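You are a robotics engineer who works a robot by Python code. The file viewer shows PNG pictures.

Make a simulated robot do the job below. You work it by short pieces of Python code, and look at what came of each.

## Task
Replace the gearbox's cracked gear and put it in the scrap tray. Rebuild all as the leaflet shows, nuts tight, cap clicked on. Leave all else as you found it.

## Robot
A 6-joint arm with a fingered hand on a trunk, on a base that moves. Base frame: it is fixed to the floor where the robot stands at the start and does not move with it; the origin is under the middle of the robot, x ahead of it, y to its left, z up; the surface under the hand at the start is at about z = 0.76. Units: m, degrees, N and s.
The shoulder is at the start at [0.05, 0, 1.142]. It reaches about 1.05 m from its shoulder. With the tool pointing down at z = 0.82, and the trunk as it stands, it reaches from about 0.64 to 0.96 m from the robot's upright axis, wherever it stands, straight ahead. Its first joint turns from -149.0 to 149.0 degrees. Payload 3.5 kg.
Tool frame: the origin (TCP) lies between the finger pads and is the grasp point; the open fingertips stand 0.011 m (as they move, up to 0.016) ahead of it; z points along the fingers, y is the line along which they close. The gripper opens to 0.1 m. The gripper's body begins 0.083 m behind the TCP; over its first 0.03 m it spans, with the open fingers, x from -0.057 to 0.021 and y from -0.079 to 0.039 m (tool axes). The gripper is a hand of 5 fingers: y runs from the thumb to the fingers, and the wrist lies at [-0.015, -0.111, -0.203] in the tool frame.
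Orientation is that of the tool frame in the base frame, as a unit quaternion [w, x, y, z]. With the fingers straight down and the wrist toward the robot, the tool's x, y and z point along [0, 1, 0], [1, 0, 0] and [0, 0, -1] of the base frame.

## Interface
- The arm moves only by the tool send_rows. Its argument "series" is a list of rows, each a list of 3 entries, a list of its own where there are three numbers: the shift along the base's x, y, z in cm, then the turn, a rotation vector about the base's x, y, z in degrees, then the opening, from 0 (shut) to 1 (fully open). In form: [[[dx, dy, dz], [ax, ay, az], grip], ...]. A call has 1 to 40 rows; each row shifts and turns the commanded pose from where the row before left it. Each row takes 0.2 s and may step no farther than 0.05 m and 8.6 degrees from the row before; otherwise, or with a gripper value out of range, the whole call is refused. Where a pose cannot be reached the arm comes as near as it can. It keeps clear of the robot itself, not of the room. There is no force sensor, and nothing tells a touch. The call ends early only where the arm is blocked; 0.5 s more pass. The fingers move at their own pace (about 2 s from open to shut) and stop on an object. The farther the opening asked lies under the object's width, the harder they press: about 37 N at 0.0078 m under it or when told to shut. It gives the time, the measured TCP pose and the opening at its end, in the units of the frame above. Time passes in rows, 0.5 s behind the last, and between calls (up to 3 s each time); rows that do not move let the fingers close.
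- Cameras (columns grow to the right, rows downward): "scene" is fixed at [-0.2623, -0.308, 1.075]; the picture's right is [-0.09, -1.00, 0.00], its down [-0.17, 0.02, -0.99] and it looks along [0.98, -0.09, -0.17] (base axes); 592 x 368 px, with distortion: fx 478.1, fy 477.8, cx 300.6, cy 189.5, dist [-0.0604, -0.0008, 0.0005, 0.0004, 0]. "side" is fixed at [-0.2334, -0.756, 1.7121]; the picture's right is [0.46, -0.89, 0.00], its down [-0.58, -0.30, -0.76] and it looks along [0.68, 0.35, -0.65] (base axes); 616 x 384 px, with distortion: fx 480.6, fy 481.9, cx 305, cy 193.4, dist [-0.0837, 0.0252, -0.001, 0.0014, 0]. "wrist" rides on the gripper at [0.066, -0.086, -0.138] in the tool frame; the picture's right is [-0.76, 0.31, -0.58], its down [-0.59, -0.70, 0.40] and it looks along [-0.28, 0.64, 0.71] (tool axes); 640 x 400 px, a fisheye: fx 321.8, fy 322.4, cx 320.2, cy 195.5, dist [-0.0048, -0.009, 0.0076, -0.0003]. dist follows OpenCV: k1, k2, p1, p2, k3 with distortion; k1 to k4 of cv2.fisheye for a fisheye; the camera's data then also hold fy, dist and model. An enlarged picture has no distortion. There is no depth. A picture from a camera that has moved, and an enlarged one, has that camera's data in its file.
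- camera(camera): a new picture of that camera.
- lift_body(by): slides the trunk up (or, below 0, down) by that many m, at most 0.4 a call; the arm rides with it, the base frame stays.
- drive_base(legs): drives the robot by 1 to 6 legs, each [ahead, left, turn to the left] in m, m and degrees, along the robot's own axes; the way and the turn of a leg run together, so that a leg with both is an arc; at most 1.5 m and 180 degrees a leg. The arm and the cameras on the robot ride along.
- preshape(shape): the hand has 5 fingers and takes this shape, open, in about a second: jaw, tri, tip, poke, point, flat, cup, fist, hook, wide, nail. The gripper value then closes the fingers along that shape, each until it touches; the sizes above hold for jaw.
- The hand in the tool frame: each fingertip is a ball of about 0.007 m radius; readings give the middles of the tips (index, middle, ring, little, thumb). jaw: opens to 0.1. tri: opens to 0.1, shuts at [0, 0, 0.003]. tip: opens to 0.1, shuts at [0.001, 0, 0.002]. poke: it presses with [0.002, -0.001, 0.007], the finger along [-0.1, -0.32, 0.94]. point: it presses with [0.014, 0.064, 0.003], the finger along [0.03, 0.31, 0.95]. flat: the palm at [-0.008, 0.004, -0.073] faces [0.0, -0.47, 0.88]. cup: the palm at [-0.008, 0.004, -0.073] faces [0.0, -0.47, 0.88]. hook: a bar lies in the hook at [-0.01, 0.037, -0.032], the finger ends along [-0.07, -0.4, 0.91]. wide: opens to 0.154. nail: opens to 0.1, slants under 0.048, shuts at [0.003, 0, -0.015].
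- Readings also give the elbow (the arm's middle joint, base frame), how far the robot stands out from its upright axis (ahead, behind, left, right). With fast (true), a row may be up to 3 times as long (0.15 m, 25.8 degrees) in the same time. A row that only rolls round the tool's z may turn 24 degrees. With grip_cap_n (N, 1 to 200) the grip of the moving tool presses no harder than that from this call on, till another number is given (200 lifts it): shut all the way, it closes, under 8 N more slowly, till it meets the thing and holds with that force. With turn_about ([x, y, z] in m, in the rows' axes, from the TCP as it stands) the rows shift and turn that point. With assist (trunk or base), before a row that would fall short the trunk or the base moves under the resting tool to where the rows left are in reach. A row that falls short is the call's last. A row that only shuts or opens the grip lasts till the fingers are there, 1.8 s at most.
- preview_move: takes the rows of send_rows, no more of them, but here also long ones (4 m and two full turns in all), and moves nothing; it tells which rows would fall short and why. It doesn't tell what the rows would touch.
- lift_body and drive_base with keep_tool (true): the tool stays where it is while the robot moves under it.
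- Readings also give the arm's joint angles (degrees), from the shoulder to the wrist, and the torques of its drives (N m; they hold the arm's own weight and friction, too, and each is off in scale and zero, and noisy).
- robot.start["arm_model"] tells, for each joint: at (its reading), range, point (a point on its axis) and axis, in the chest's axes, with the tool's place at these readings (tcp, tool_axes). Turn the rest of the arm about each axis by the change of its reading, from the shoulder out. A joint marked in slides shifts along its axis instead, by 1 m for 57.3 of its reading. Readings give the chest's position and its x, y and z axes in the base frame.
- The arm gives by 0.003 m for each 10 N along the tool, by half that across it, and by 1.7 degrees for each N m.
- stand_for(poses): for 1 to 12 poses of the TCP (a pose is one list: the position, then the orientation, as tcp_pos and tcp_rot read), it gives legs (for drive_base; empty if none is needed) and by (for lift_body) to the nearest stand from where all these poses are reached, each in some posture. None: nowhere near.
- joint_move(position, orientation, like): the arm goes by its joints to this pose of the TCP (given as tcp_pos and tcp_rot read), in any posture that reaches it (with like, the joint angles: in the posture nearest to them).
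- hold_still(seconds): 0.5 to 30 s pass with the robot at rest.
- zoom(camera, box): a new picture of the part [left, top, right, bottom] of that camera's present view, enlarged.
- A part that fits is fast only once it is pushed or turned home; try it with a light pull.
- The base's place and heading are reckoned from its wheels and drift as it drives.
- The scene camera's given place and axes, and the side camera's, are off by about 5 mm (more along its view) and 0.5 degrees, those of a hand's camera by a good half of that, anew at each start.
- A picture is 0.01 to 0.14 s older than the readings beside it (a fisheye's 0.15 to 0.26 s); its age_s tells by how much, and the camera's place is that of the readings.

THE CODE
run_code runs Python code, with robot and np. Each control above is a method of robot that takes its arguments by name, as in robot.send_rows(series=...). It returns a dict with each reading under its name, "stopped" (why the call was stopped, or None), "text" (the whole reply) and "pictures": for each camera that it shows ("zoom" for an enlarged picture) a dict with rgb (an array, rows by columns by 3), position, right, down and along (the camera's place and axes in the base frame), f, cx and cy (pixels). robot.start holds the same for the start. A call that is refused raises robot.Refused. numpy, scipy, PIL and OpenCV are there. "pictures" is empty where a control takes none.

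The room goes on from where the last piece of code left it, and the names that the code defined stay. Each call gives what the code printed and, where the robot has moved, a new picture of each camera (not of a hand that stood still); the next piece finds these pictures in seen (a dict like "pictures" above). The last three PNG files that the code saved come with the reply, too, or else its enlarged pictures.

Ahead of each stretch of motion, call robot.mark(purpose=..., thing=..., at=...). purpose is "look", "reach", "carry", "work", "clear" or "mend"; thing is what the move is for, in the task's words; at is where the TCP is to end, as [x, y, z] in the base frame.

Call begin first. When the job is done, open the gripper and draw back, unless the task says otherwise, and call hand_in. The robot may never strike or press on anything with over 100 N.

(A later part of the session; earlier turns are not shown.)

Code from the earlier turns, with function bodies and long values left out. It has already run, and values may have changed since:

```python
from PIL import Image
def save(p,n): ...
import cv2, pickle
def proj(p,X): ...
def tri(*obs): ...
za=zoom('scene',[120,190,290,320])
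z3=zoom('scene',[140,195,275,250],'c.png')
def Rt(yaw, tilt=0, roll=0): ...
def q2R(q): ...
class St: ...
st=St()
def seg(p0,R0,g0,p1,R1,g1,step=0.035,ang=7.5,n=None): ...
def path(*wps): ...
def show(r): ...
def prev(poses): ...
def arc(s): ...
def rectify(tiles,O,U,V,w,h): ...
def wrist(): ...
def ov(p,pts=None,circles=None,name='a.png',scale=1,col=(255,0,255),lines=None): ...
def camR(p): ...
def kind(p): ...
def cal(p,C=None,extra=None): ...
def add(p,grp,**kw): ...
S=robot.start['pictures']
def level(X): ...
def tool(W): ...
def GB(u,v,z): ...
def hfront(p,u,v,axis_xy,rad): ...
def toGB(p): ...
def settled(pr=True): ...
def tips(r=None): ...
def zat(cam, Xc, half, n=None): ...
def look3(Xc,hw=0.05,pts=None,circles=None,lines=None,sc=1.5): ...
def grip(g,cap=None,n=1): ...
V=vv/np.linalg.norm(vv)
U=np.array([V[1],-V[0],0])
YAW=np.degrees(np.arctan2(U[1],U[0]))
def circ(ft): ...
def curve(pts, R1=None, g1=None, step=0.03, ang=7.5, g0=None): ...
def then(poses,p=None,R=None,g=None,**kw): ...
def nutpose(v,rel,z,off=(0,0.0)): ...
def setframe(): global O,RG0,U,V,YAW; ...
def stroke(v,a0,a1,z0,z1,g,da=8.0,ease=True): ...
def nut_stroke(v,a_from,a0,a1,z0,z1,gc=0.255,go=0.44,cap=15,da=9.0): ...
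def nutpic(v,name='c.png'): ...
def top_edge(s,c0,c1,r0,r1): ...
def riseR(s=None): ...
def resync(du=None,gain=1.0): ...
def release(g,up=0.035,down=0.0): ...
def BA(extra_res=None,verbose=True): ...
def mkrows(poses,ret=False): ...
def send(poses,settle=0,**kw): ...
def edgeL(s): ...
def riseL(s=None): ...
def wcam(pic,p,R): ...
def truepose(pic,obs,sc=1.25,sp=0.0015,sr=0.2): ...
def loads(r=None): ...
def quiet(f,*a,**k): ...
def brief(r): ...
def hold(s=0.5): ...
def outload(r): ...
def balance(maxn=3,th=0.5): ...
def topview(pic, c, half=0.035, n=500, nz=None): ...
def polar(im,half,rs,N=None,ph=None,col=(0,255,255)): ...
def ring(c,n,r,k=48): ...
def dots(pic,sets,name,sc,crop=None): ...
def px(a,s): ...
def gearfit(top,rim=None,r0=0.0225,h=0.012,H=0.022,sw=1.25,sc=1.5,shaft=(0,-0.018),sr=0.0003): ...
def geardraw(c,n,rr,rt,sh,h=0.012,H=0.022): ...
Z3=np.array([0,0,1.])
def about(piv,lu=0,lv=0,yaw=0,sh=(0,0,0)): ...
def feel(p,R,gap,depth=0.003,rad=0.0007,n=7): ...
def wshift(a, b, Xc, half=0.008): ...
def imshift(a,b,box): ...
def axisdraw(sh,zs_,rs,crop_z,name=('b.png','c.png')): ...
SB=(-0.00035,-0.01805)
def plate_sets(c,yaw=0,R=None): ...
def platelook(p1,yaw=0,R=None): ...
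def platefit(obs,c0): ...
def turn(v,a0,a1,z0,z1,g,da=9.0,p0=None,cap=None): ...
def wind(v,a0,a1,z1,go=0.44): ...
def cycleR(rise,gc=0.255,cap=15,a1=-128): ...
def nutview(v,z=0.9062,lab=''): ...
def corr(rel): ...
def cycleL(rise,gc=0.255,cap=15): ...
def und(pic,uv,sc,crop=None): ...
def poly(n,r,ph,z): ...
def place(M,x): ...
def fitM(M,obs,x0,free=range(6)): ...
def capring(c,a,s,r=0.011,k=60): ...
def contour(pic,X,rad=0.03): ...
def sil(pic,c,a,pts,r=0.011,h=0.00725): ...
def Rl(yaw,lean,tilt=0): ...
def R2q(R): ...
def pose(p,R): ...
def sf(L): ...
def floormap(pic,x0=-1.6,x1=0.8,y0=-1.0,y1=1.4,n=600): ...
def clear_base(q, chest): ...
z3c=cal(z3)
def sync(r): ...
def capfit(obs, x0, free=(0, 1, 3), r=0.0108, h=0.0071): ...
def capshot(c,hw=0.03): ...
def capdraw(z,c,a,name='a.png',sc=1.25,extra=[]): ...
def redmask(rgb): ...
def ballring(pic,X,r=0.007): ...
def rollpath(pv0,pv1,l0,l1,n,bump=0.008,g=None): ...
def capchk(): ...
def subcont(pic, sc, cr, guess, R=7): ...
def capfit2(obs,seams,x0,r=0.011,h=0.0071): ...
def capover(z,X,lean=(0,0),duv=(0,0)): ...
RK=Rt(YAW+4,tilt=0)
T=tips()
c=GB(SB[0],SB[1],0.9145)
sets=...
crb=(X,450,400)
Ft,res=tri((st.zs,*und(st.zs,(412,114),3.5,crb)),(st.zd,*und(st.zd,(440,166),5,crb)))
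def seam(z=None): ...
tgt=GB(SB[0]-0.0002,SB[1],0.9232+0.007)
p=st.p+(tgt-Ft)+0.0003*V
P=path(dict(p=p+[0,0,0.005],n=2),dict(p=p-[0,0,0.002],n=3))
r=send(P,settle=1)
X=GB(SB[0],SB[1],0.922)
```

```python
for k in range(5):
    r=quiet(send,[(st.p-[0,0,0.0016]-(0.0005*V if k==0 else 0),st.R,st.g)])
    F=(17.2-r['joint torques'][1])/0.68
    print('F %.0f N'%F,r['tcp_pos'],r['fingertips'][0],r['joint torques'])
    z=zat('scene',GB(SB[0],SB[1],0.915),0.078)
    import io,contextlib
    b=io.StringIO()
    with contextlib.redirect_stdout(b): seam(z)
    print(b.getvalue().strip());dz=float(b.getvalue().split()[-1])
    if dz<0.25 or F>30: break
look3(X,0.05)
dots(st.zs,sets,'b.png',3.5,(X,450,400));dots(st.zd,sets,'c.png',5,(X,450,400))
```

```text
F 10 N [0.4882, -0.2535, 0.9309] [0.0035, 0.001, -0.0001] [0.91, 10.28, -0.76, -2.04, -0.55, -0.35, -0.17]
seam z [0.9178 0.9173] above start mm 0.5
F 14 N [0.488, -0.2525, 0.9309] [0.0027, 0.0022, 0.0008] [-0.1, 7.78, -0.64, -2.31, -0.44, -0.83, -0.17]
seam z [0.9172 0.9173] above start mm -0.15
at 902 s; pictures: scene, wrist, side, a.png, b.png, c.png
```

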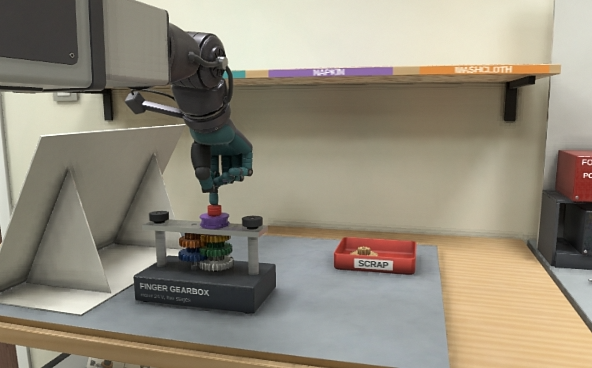

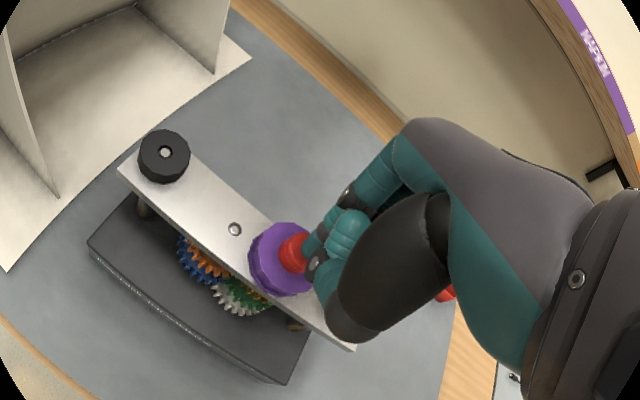

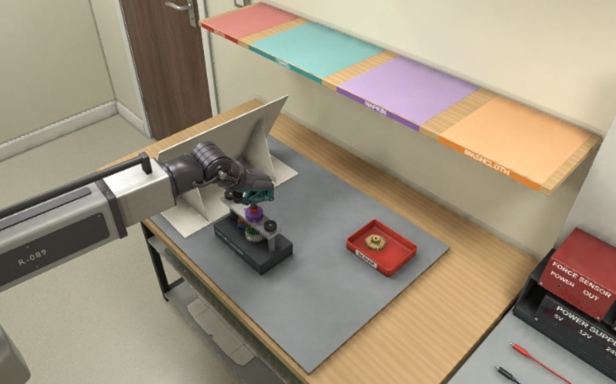

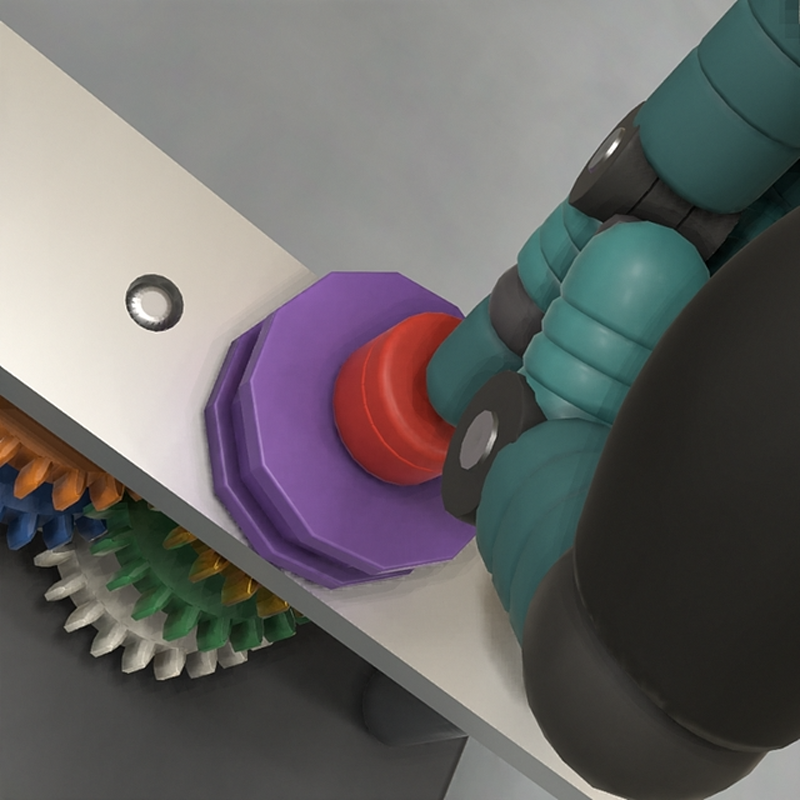

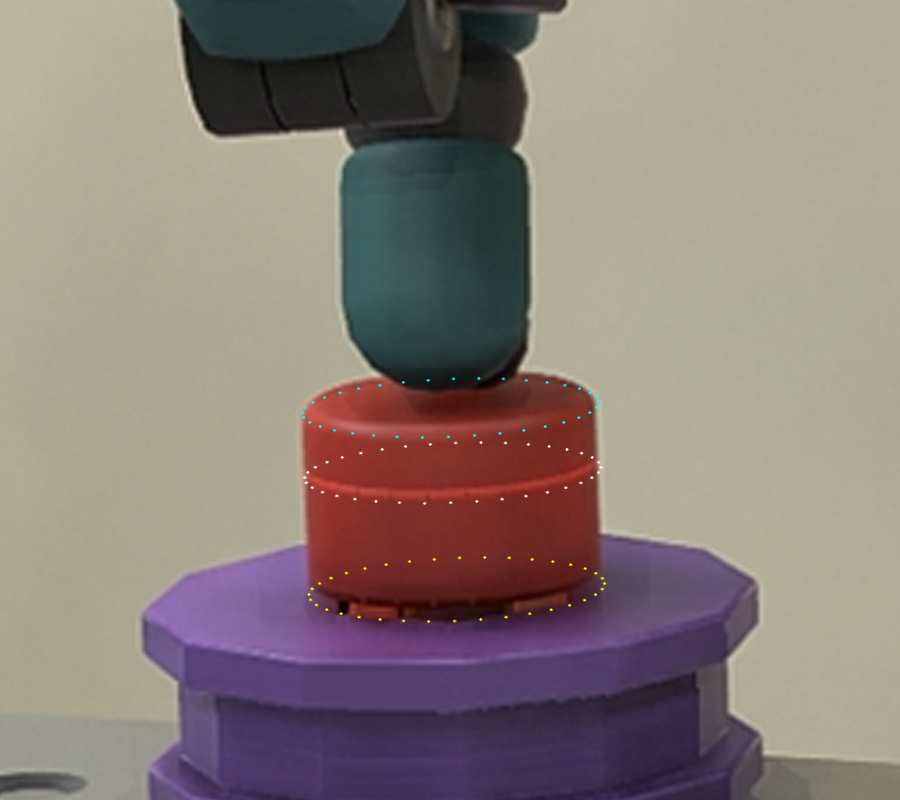

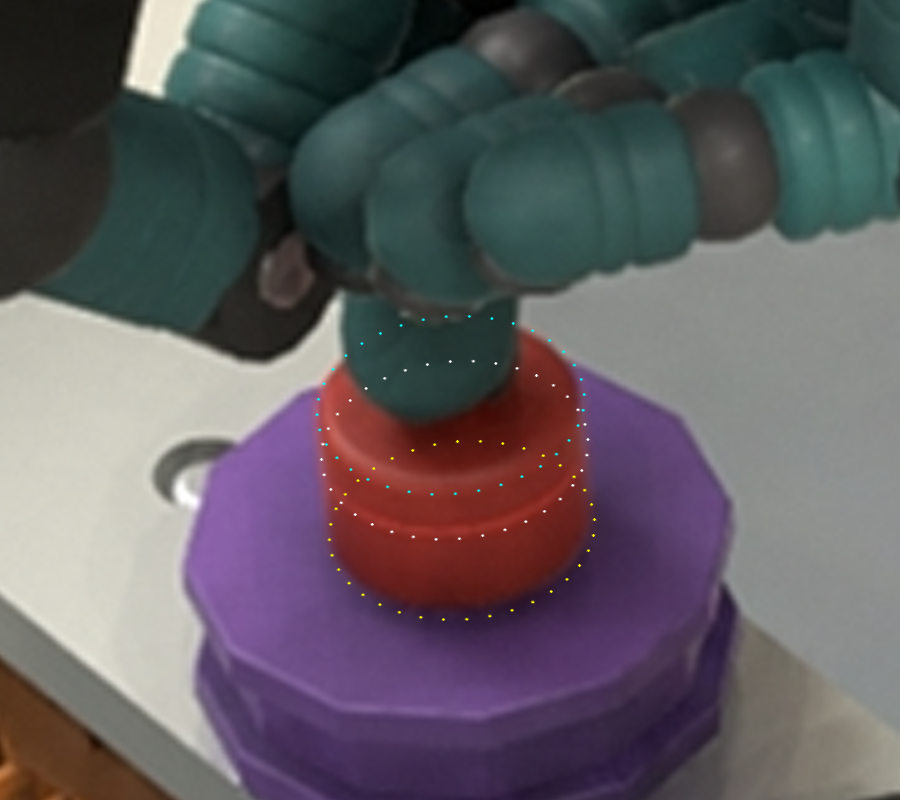

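```python
r=quiet(send,[(st.p-[0,0,0.002],st.R,st.g)]);print('F %.0f N'%((17.2-r['joint torques'][1])/0.68));seam()
pu=st.pk+[0,0,0.012]+0.002*U
robot.mark(purpose='clear',thing='cap',at=list(map(float,pu)))
send(path(dict(p=st.pk+[0,0,0.004],n=2),dict(p=pu,n=1)))
look3(X,0.05);seam(st.zs)
dots(st.zs,sets,'b.png',3.5,(X,450,400));dots(st.zd,sets,'c.png',5,(X,450,400))
```

```text
F 17 N
seam z [0.9172 0.9173] above start mm -0.15
t 903.5 tcp [ 0.4903 -0.2525  0.9434] err mm [-0.6  0.9  1.8] rot err [ 0.05 -0.25  0.17] w 0.0001 stopped None
   q [23.3, 90.5, 0.0, 5.1, 6.9, -53.9, -11.4] tq [-1.1, 16.76, -0.67, 0.17, 0.1, 0.9, 0.09]
seam z [0.9172 0.9173] above start mm -0.05
at 904 s; pictures: scene, wrist, side, a.png, b.png, c.png
```

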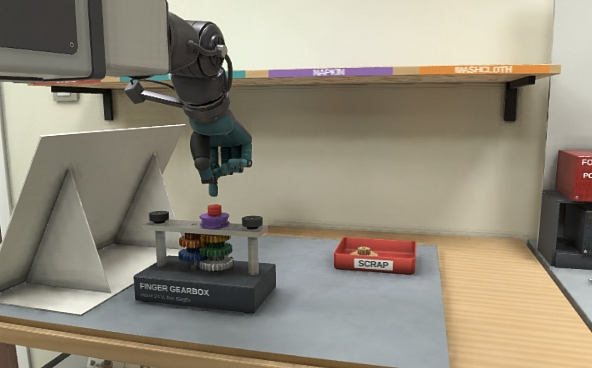

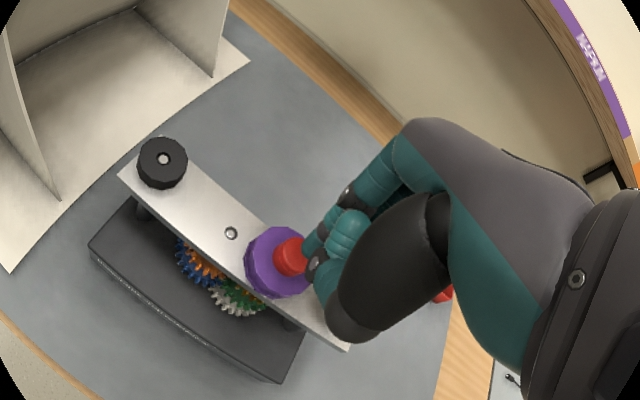

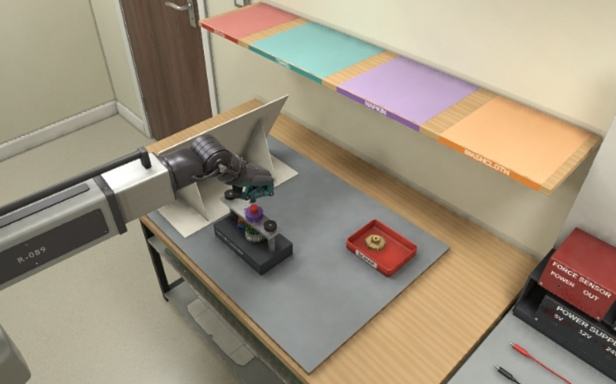

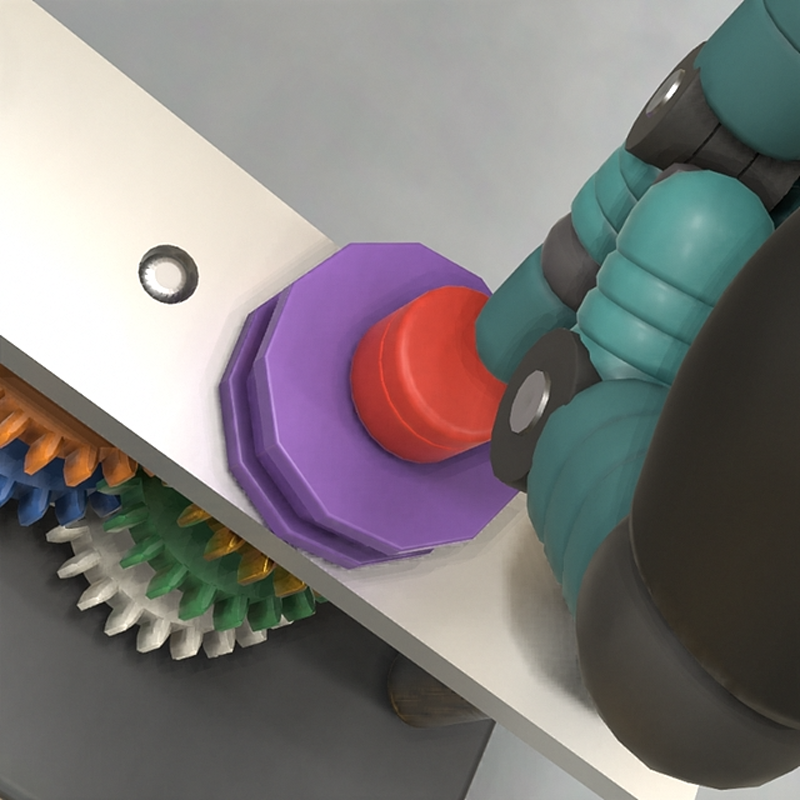

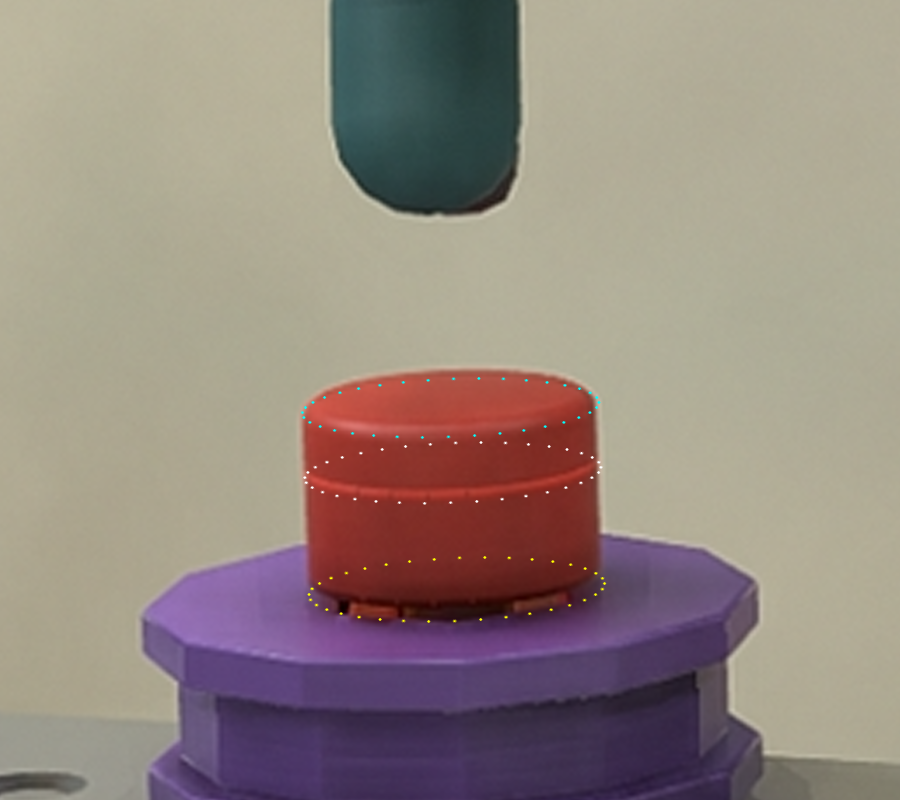

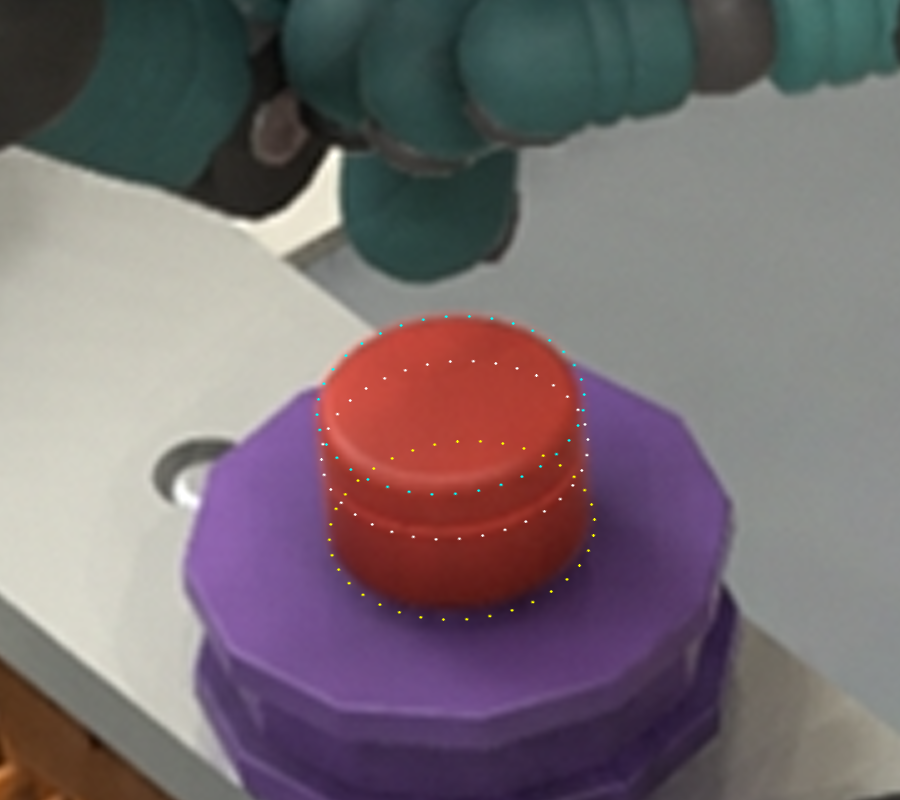

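```python
pc=GB(0.003,-0.0225,0.9200);RC=Rt(YAW+4,tilt=0.8)
robot.mark(purpose='reach',thing='cap',at=list(map(float,pc)))
r=robot.preshape(shape='tri');st.r=r;st.g=1.0
send(path(dict(p=pc+[0,0,0.008],R=RC,g=0.45,n=4),dict(p=pc,g=0.34,n=2)))
r=send([(pc,st.R,0.185)]*2,grip_cap_n=1.2);brief(r)
look3(X,0.05);seam(st.zs);zs_a=st.zs
dots(st.zs,sets,'b.png',3.5,(X,450,400));dots(st.zd,sets,'c.png',5,(X,450,400))
```

```text
t 906.1 tcp [ 0.4927 -0.2498  0.9219] err mm [-0.8  0.9  1.9] rot err [ 0.26 -0.05  0.17] w 0.0398 stopped None
   q [23.0, 88.2, 0.0, 5.1, 7.2, -51.0, -11.5] tq [-0.32, 16.9, -0.54, -0.89, 0.14, 0.98, 0.01]
t 907.6 tcp [ 0.4926 -0.2498  0.9219] err mm [-0.9  0.9  1.9] rot err [ 0.26 -0.05  0.17] w 0.0188 stopped None
   q [23.0, 88.2, 0.0, 5.1, 7.2, -51.0, -11.5] tq [-0.8, 17.26, -0.59, -0.68, 0.15, 1.01, 0.07]
t 907.6 w 0.0188 y [ 15.8  16.5 -17.6 -16.5 -18.1] x [ 8.9 -9.1  0.1] z [  4.3   4.6 -41.    3.4] c [-0.7  0.2] R 18.3   push on hand: out 0.1 N, left -0.2 N, J2 17.3
seam z [0.9173 0.9173] above start mm 0.0
at 908 s; pictures: scene, wrist, side, a.png, b.png, c.png
```

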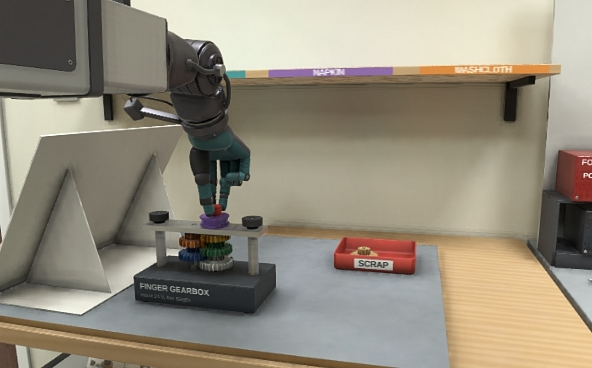

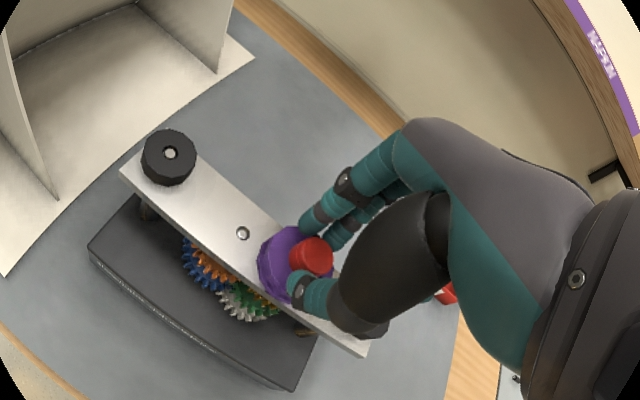

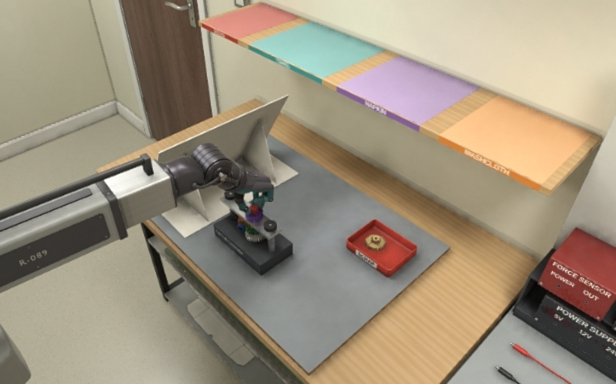

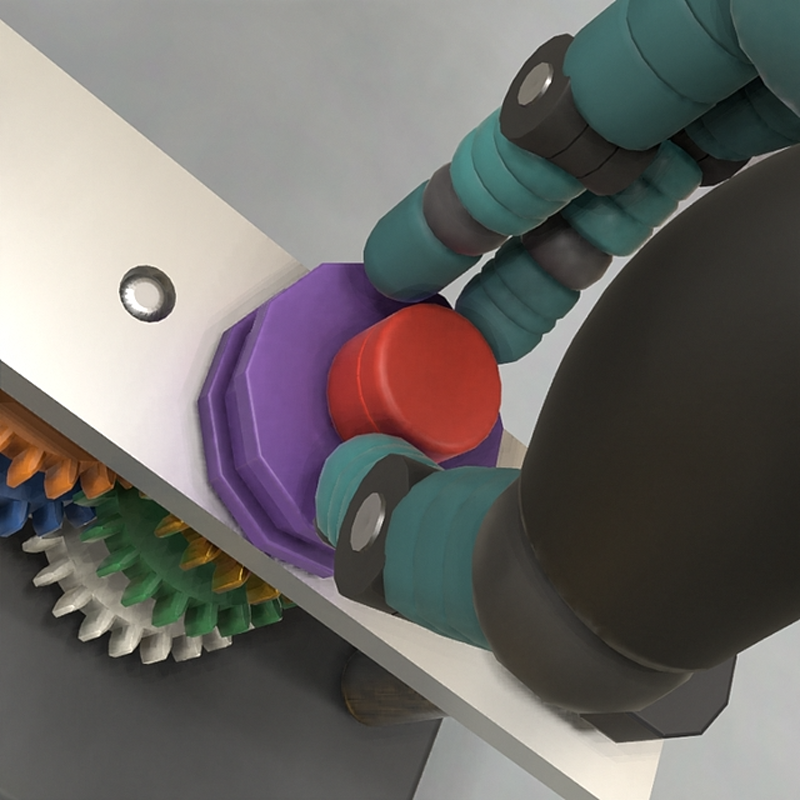

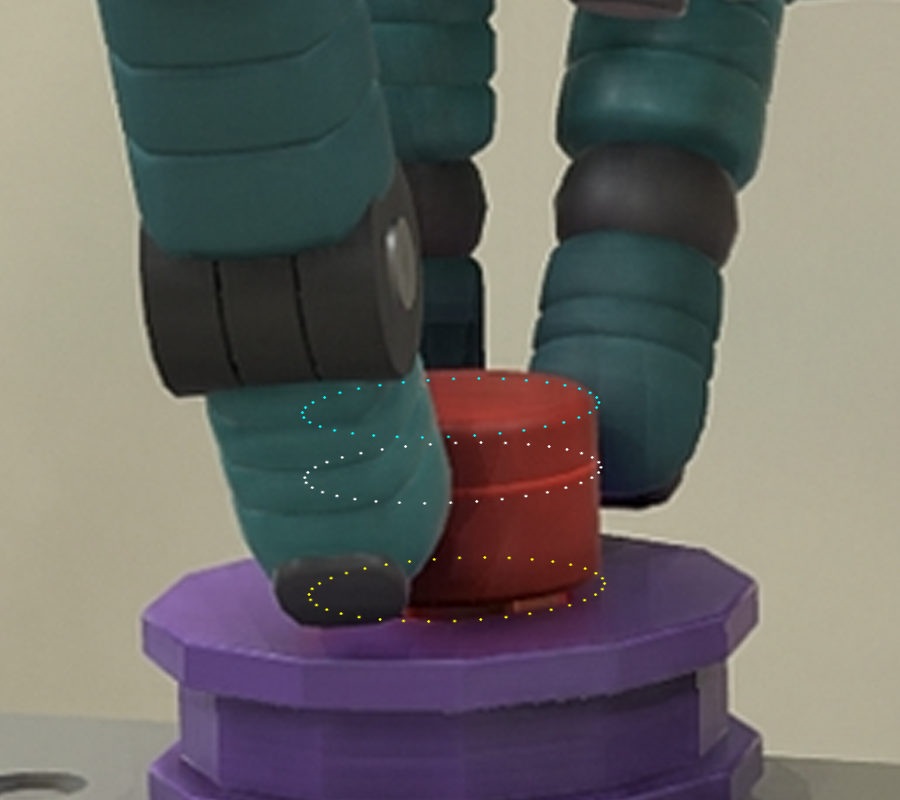

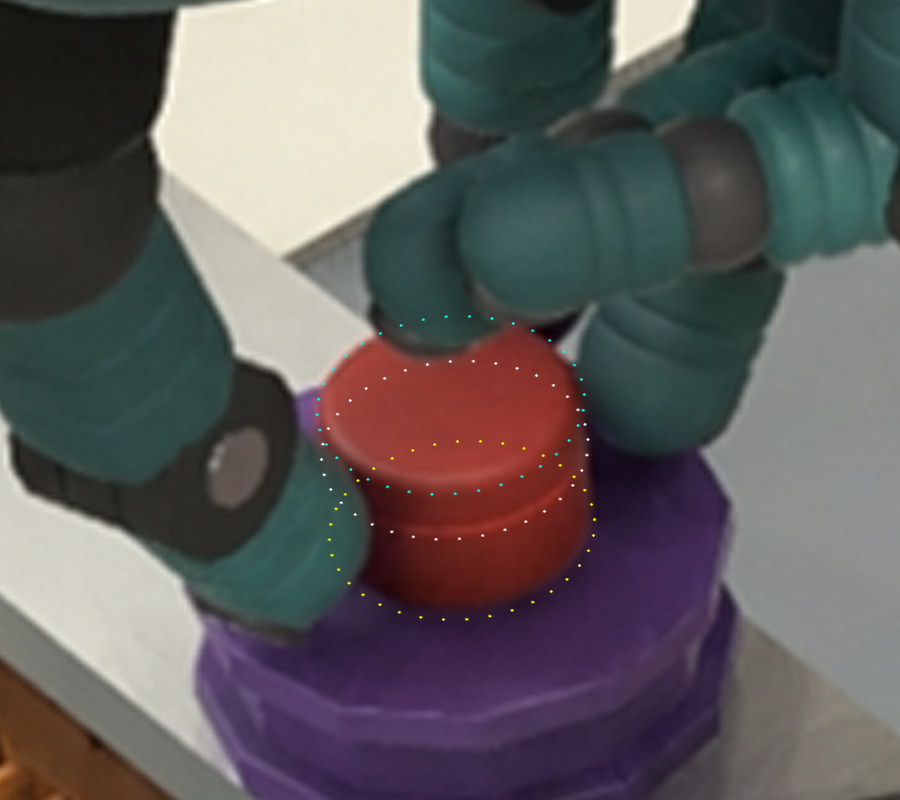

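```python
robot.mark(purpose='work',thing='cap',at=list(map(float,pc+[0,0,0.003])))
r=send([(pc,st.R,0.15)]*2,grip_cap_n=1.5);brief(r)
r=send(path(dict(p=pc+[0,0,0.003],n=3)));brief(r)
look3(X,0.05);seam(st.zs)
dots(st.zs,sets,'b.png',3.5,(X,450,400));dots(st.zd,sets,'c.png',5,(X,450,400))
```

```text
t 908.3 tcp [ 0.4925 -0.2498  0.9219] err mm [-1.   0.9  1.9] rot err [ 0.26 -0.05  0.17] w 0.0158 stopped None
   q [23.0, 88.2, 0.0, 5.1, 7.2, -51.0, -11.5] tq [-0.89, 17.1, -0.63, 0.08, 0.19, 1.07, 0.07]
t 908.3 w 0.0158 y [ 14.3  16.3 -18.2 -16.7 -17.1] x [ 8.5 -9.4  0.1] z [  4.4   3.7 -43.3   3.8] c [-2.1  0.3] R 17.6   push on hand: out -0.7 N, left -0.4 N, J2 17.1
t 909.2 tcp [ 0.4909 -0.2501  0.9231] err mm [-2.6  0.6  0.1] rot err [ 0.26 -0.05  0.17] w 0.0165 stopped None
   q [23.0, 88.3, 0.0, 5.1, 7.2, -51.2, -11.5] tq [-0.72, 18.88, -0.57, -0.43, 0.26, 1.19, 0.07]
t 909.2 w 0.0165 y [ 14.3  16.3 -17.2 -16.2 -17.1] x [ 8.5 -9.4  0.1] z [  4.4   3.7 -43.9   3.8] c [-2.1  0.3] R 17.6   push on hand: out -0.1 N, left -0.1 N, J2 18.9
seam z [0.9173 0.9173] above start mm 0.0
at 909 s; pictures: scene, wrist, side, a.png, b.png, c.png
```

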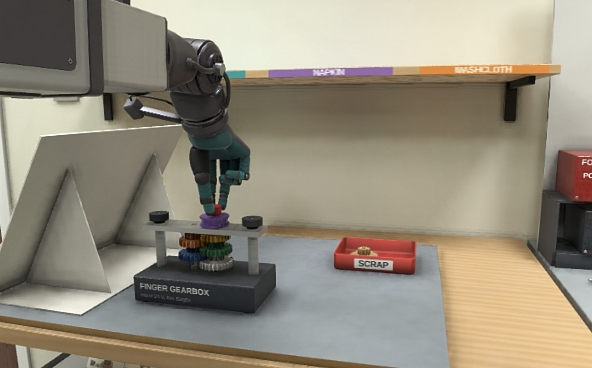

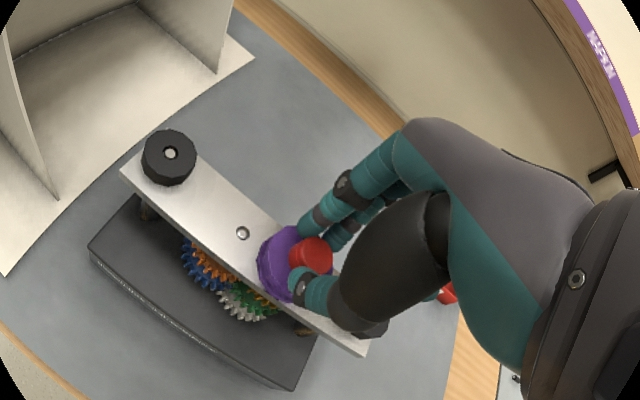

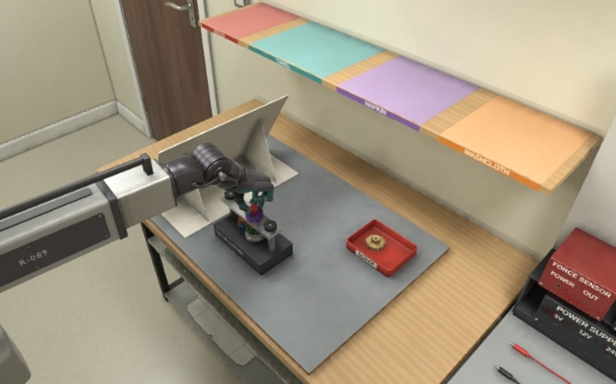

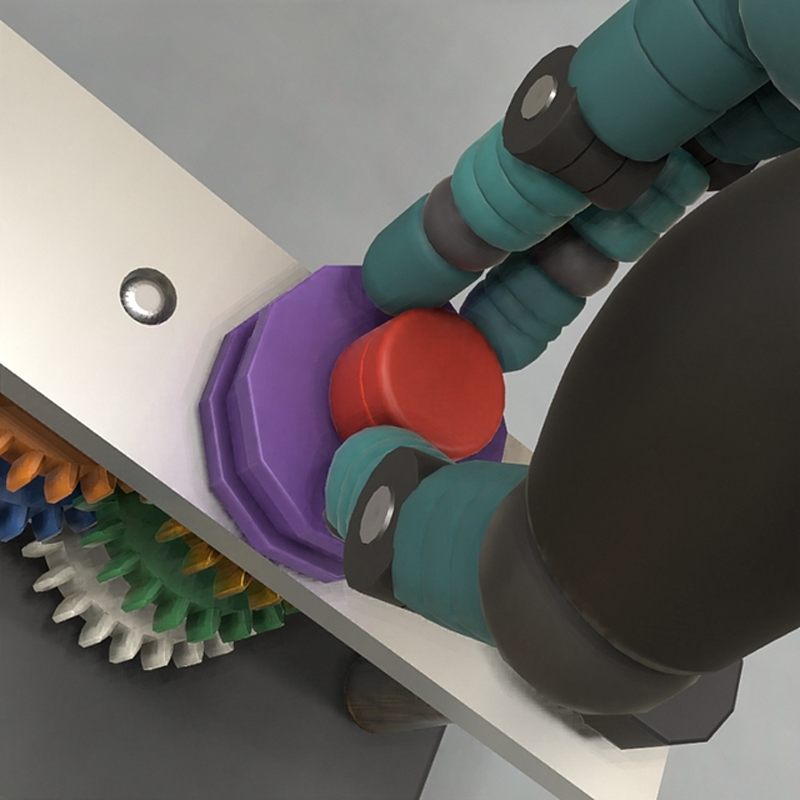

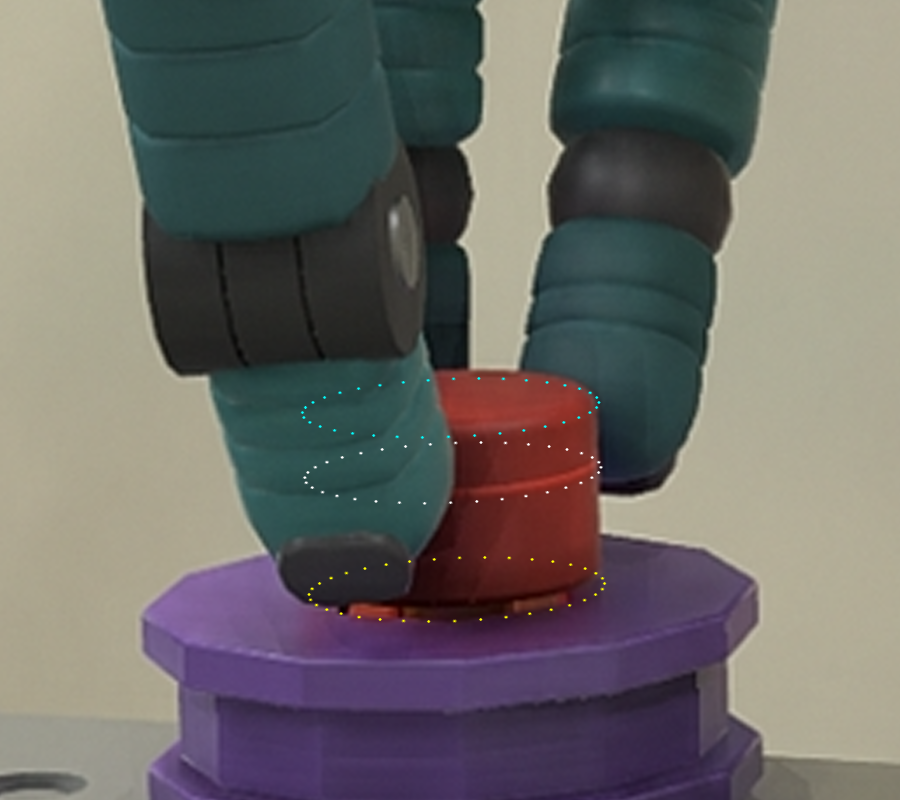

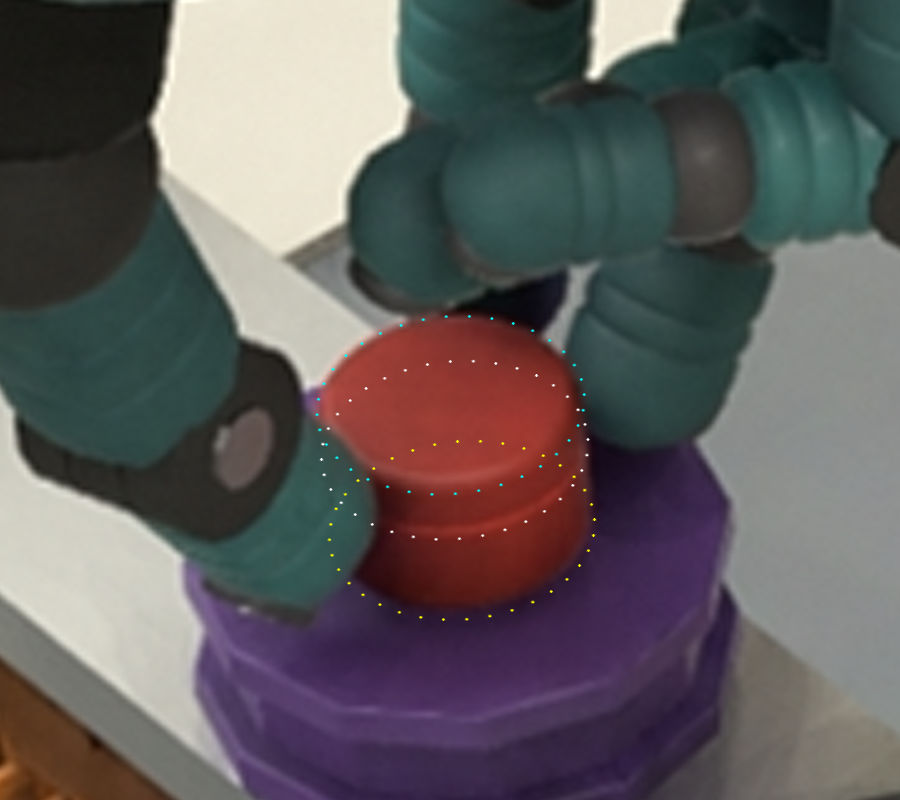

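```python
pe=GB(-0.06,-0.05,1.06)
robot.mark(purpose='clear',thing='cap',at=list(map(float,pe)))
p0=st.p.copy()
P=[(p0,st.R,0.42)]+seg(p0,st.R,0.42,p0+[0,0,0.025],st.R,0.5,n=2)
sv=(st.p,st.g);st.p,st.g=P[-1][0],0.5
P+=curve([p0+[0,0,0.09],pe],g1=1.0,step=0.035)
st.p,st.g=sv
send(P,settle=2,grip_cap_n=200)
seam()
sc=robot.camera(camera='scene')['pictures']['scene'];sd=robot.camera(camera='side')['pictures']['side']
Image.fromarray(np.vstack([np.hstack([S['scene']['rgb'],sc['rgb'],np.zeros((368,48,3),np.uint8)]),np.hstack([S['side']['rgb'],sd['rgb']])])).save('a.png')
Xg=GB(0,0,0.865)
zn=zat('scene',Xg,0.14);save(zn,'b.png') 
def rect(p,c,hw,hh,n=700):
    tw=p['position']-c;tw/=np.linalg.norm(tw);rg=np.cross(Z3,tw);rg/=np.linalg.norm(rg);up=np.cross(tw,rg)
    m_=int(n*hh/hw);xx,yy=np.meshgrid(np.linspace(-hw,hw,n),np.linspace(hh,-hh,m_))
    m=proj(p,(c+xx[...,None]*rg+yy[...,None]*up).reshape(-1,3)).reshape(m_,n,2).astype(np.float32)
    return cv2.remap(p['rgb'],m[...,0],m[...,1],cv2.INTER_CUBIC)
Image.fromarray(np.vstack([rect(cal(za),Xg,0.12,0.068,1000),rect(zn,Xg,0.12,0.068,1000)])).save('b.png')
zt=zat('side',GB(0.1,-0.12,0.8),0.33);save(zt,'c.png')
```

```text
t 912.8 tcp [ 0.424  -0.2564  1.0603] err mm [-1.  -0.7  0.3] rot err [ 0.26 -0.05  0.17] w 0.0997 stopped None
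   q [26.8, 103.4, 0.0, 2.5, 8.6, -66.6, -13.4] tq [-0.96, 15.17, -0.5, 6.29, 0.14, 0.9, 0.11]
seam z [0.9172 0.9173] above start mm -0.1
at 913 s; pictures: scene, wrist, side, a.png, b.png, c.png
```

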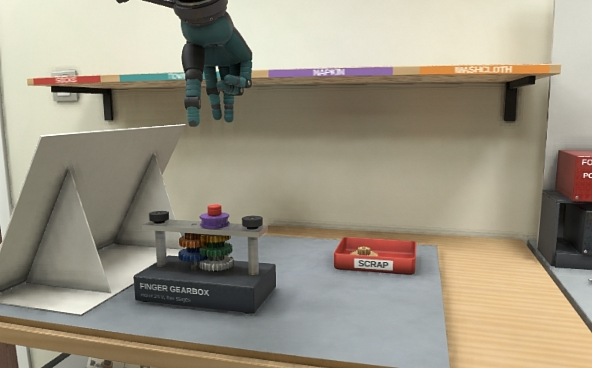

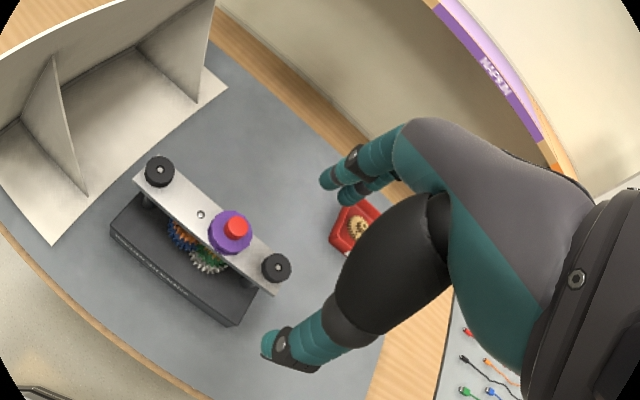

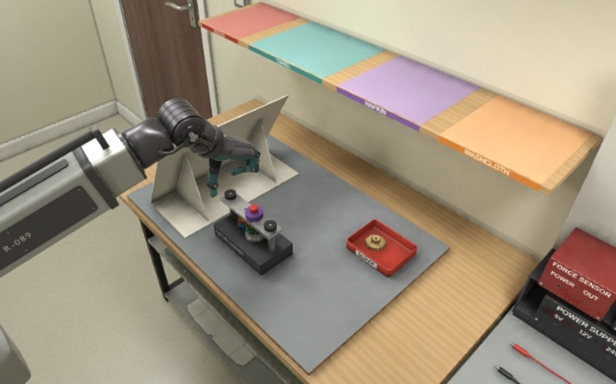

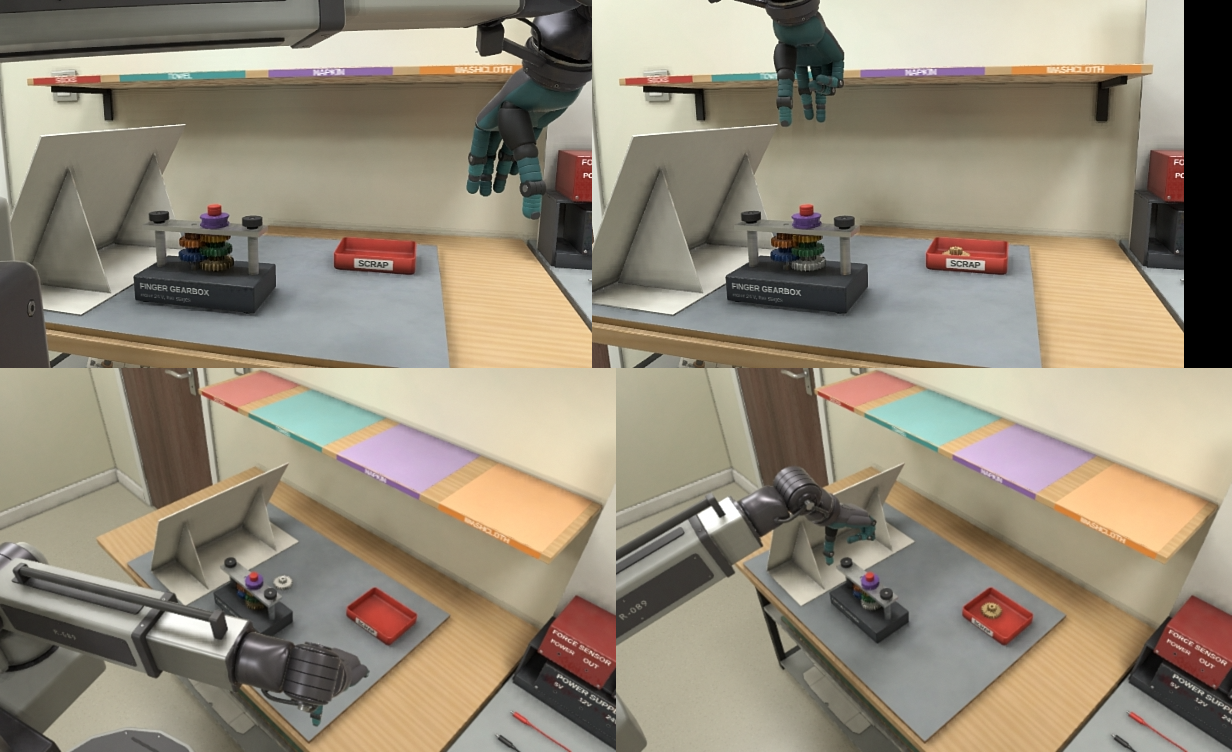

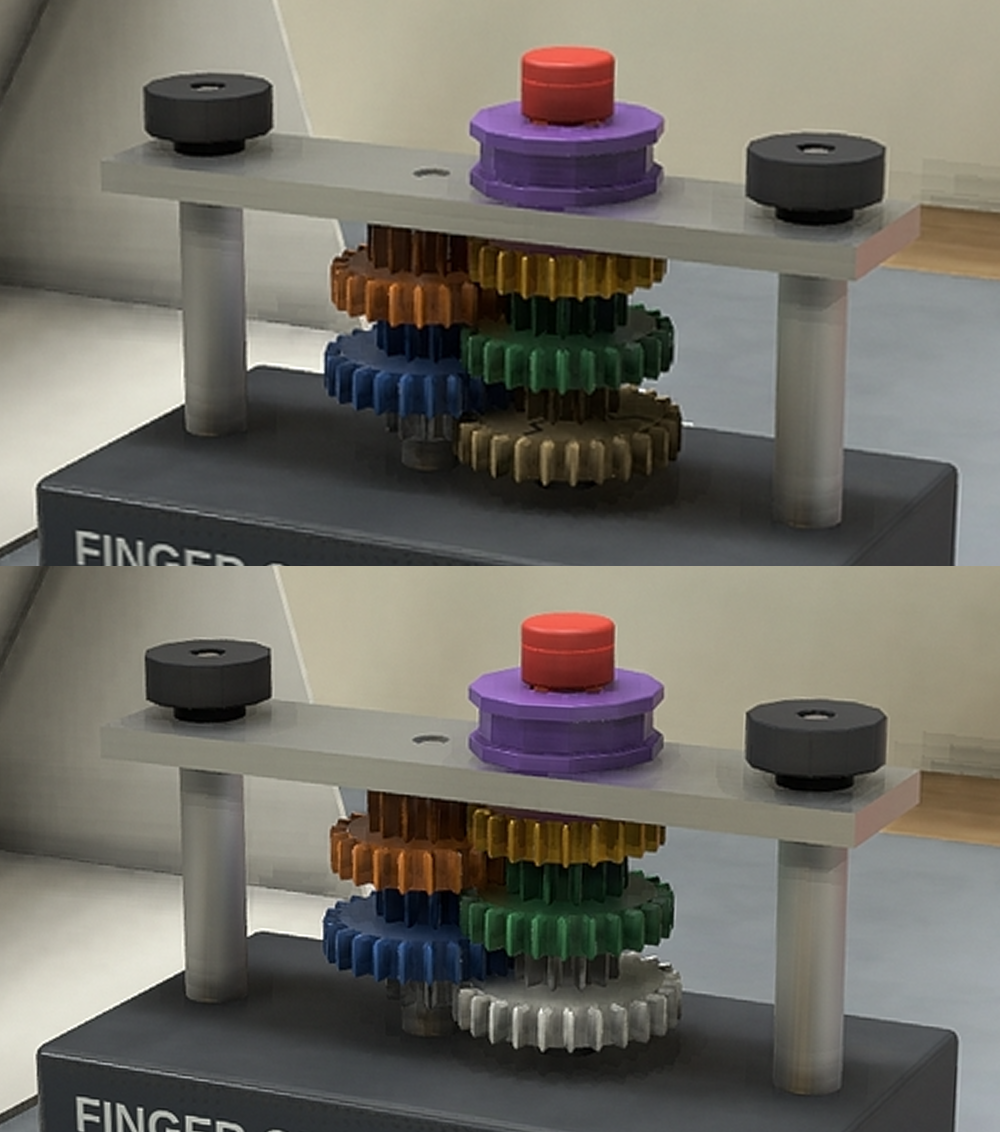

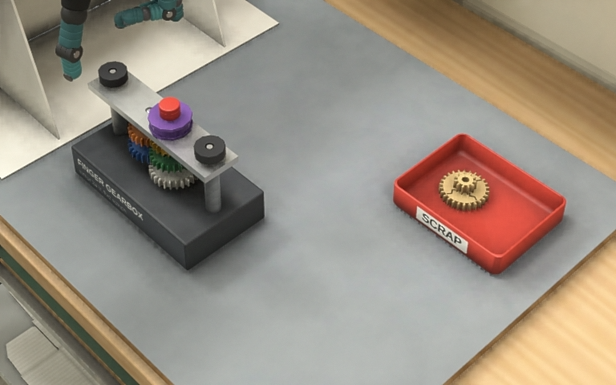

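Request:
hand_in()

```text
Handed in.
```

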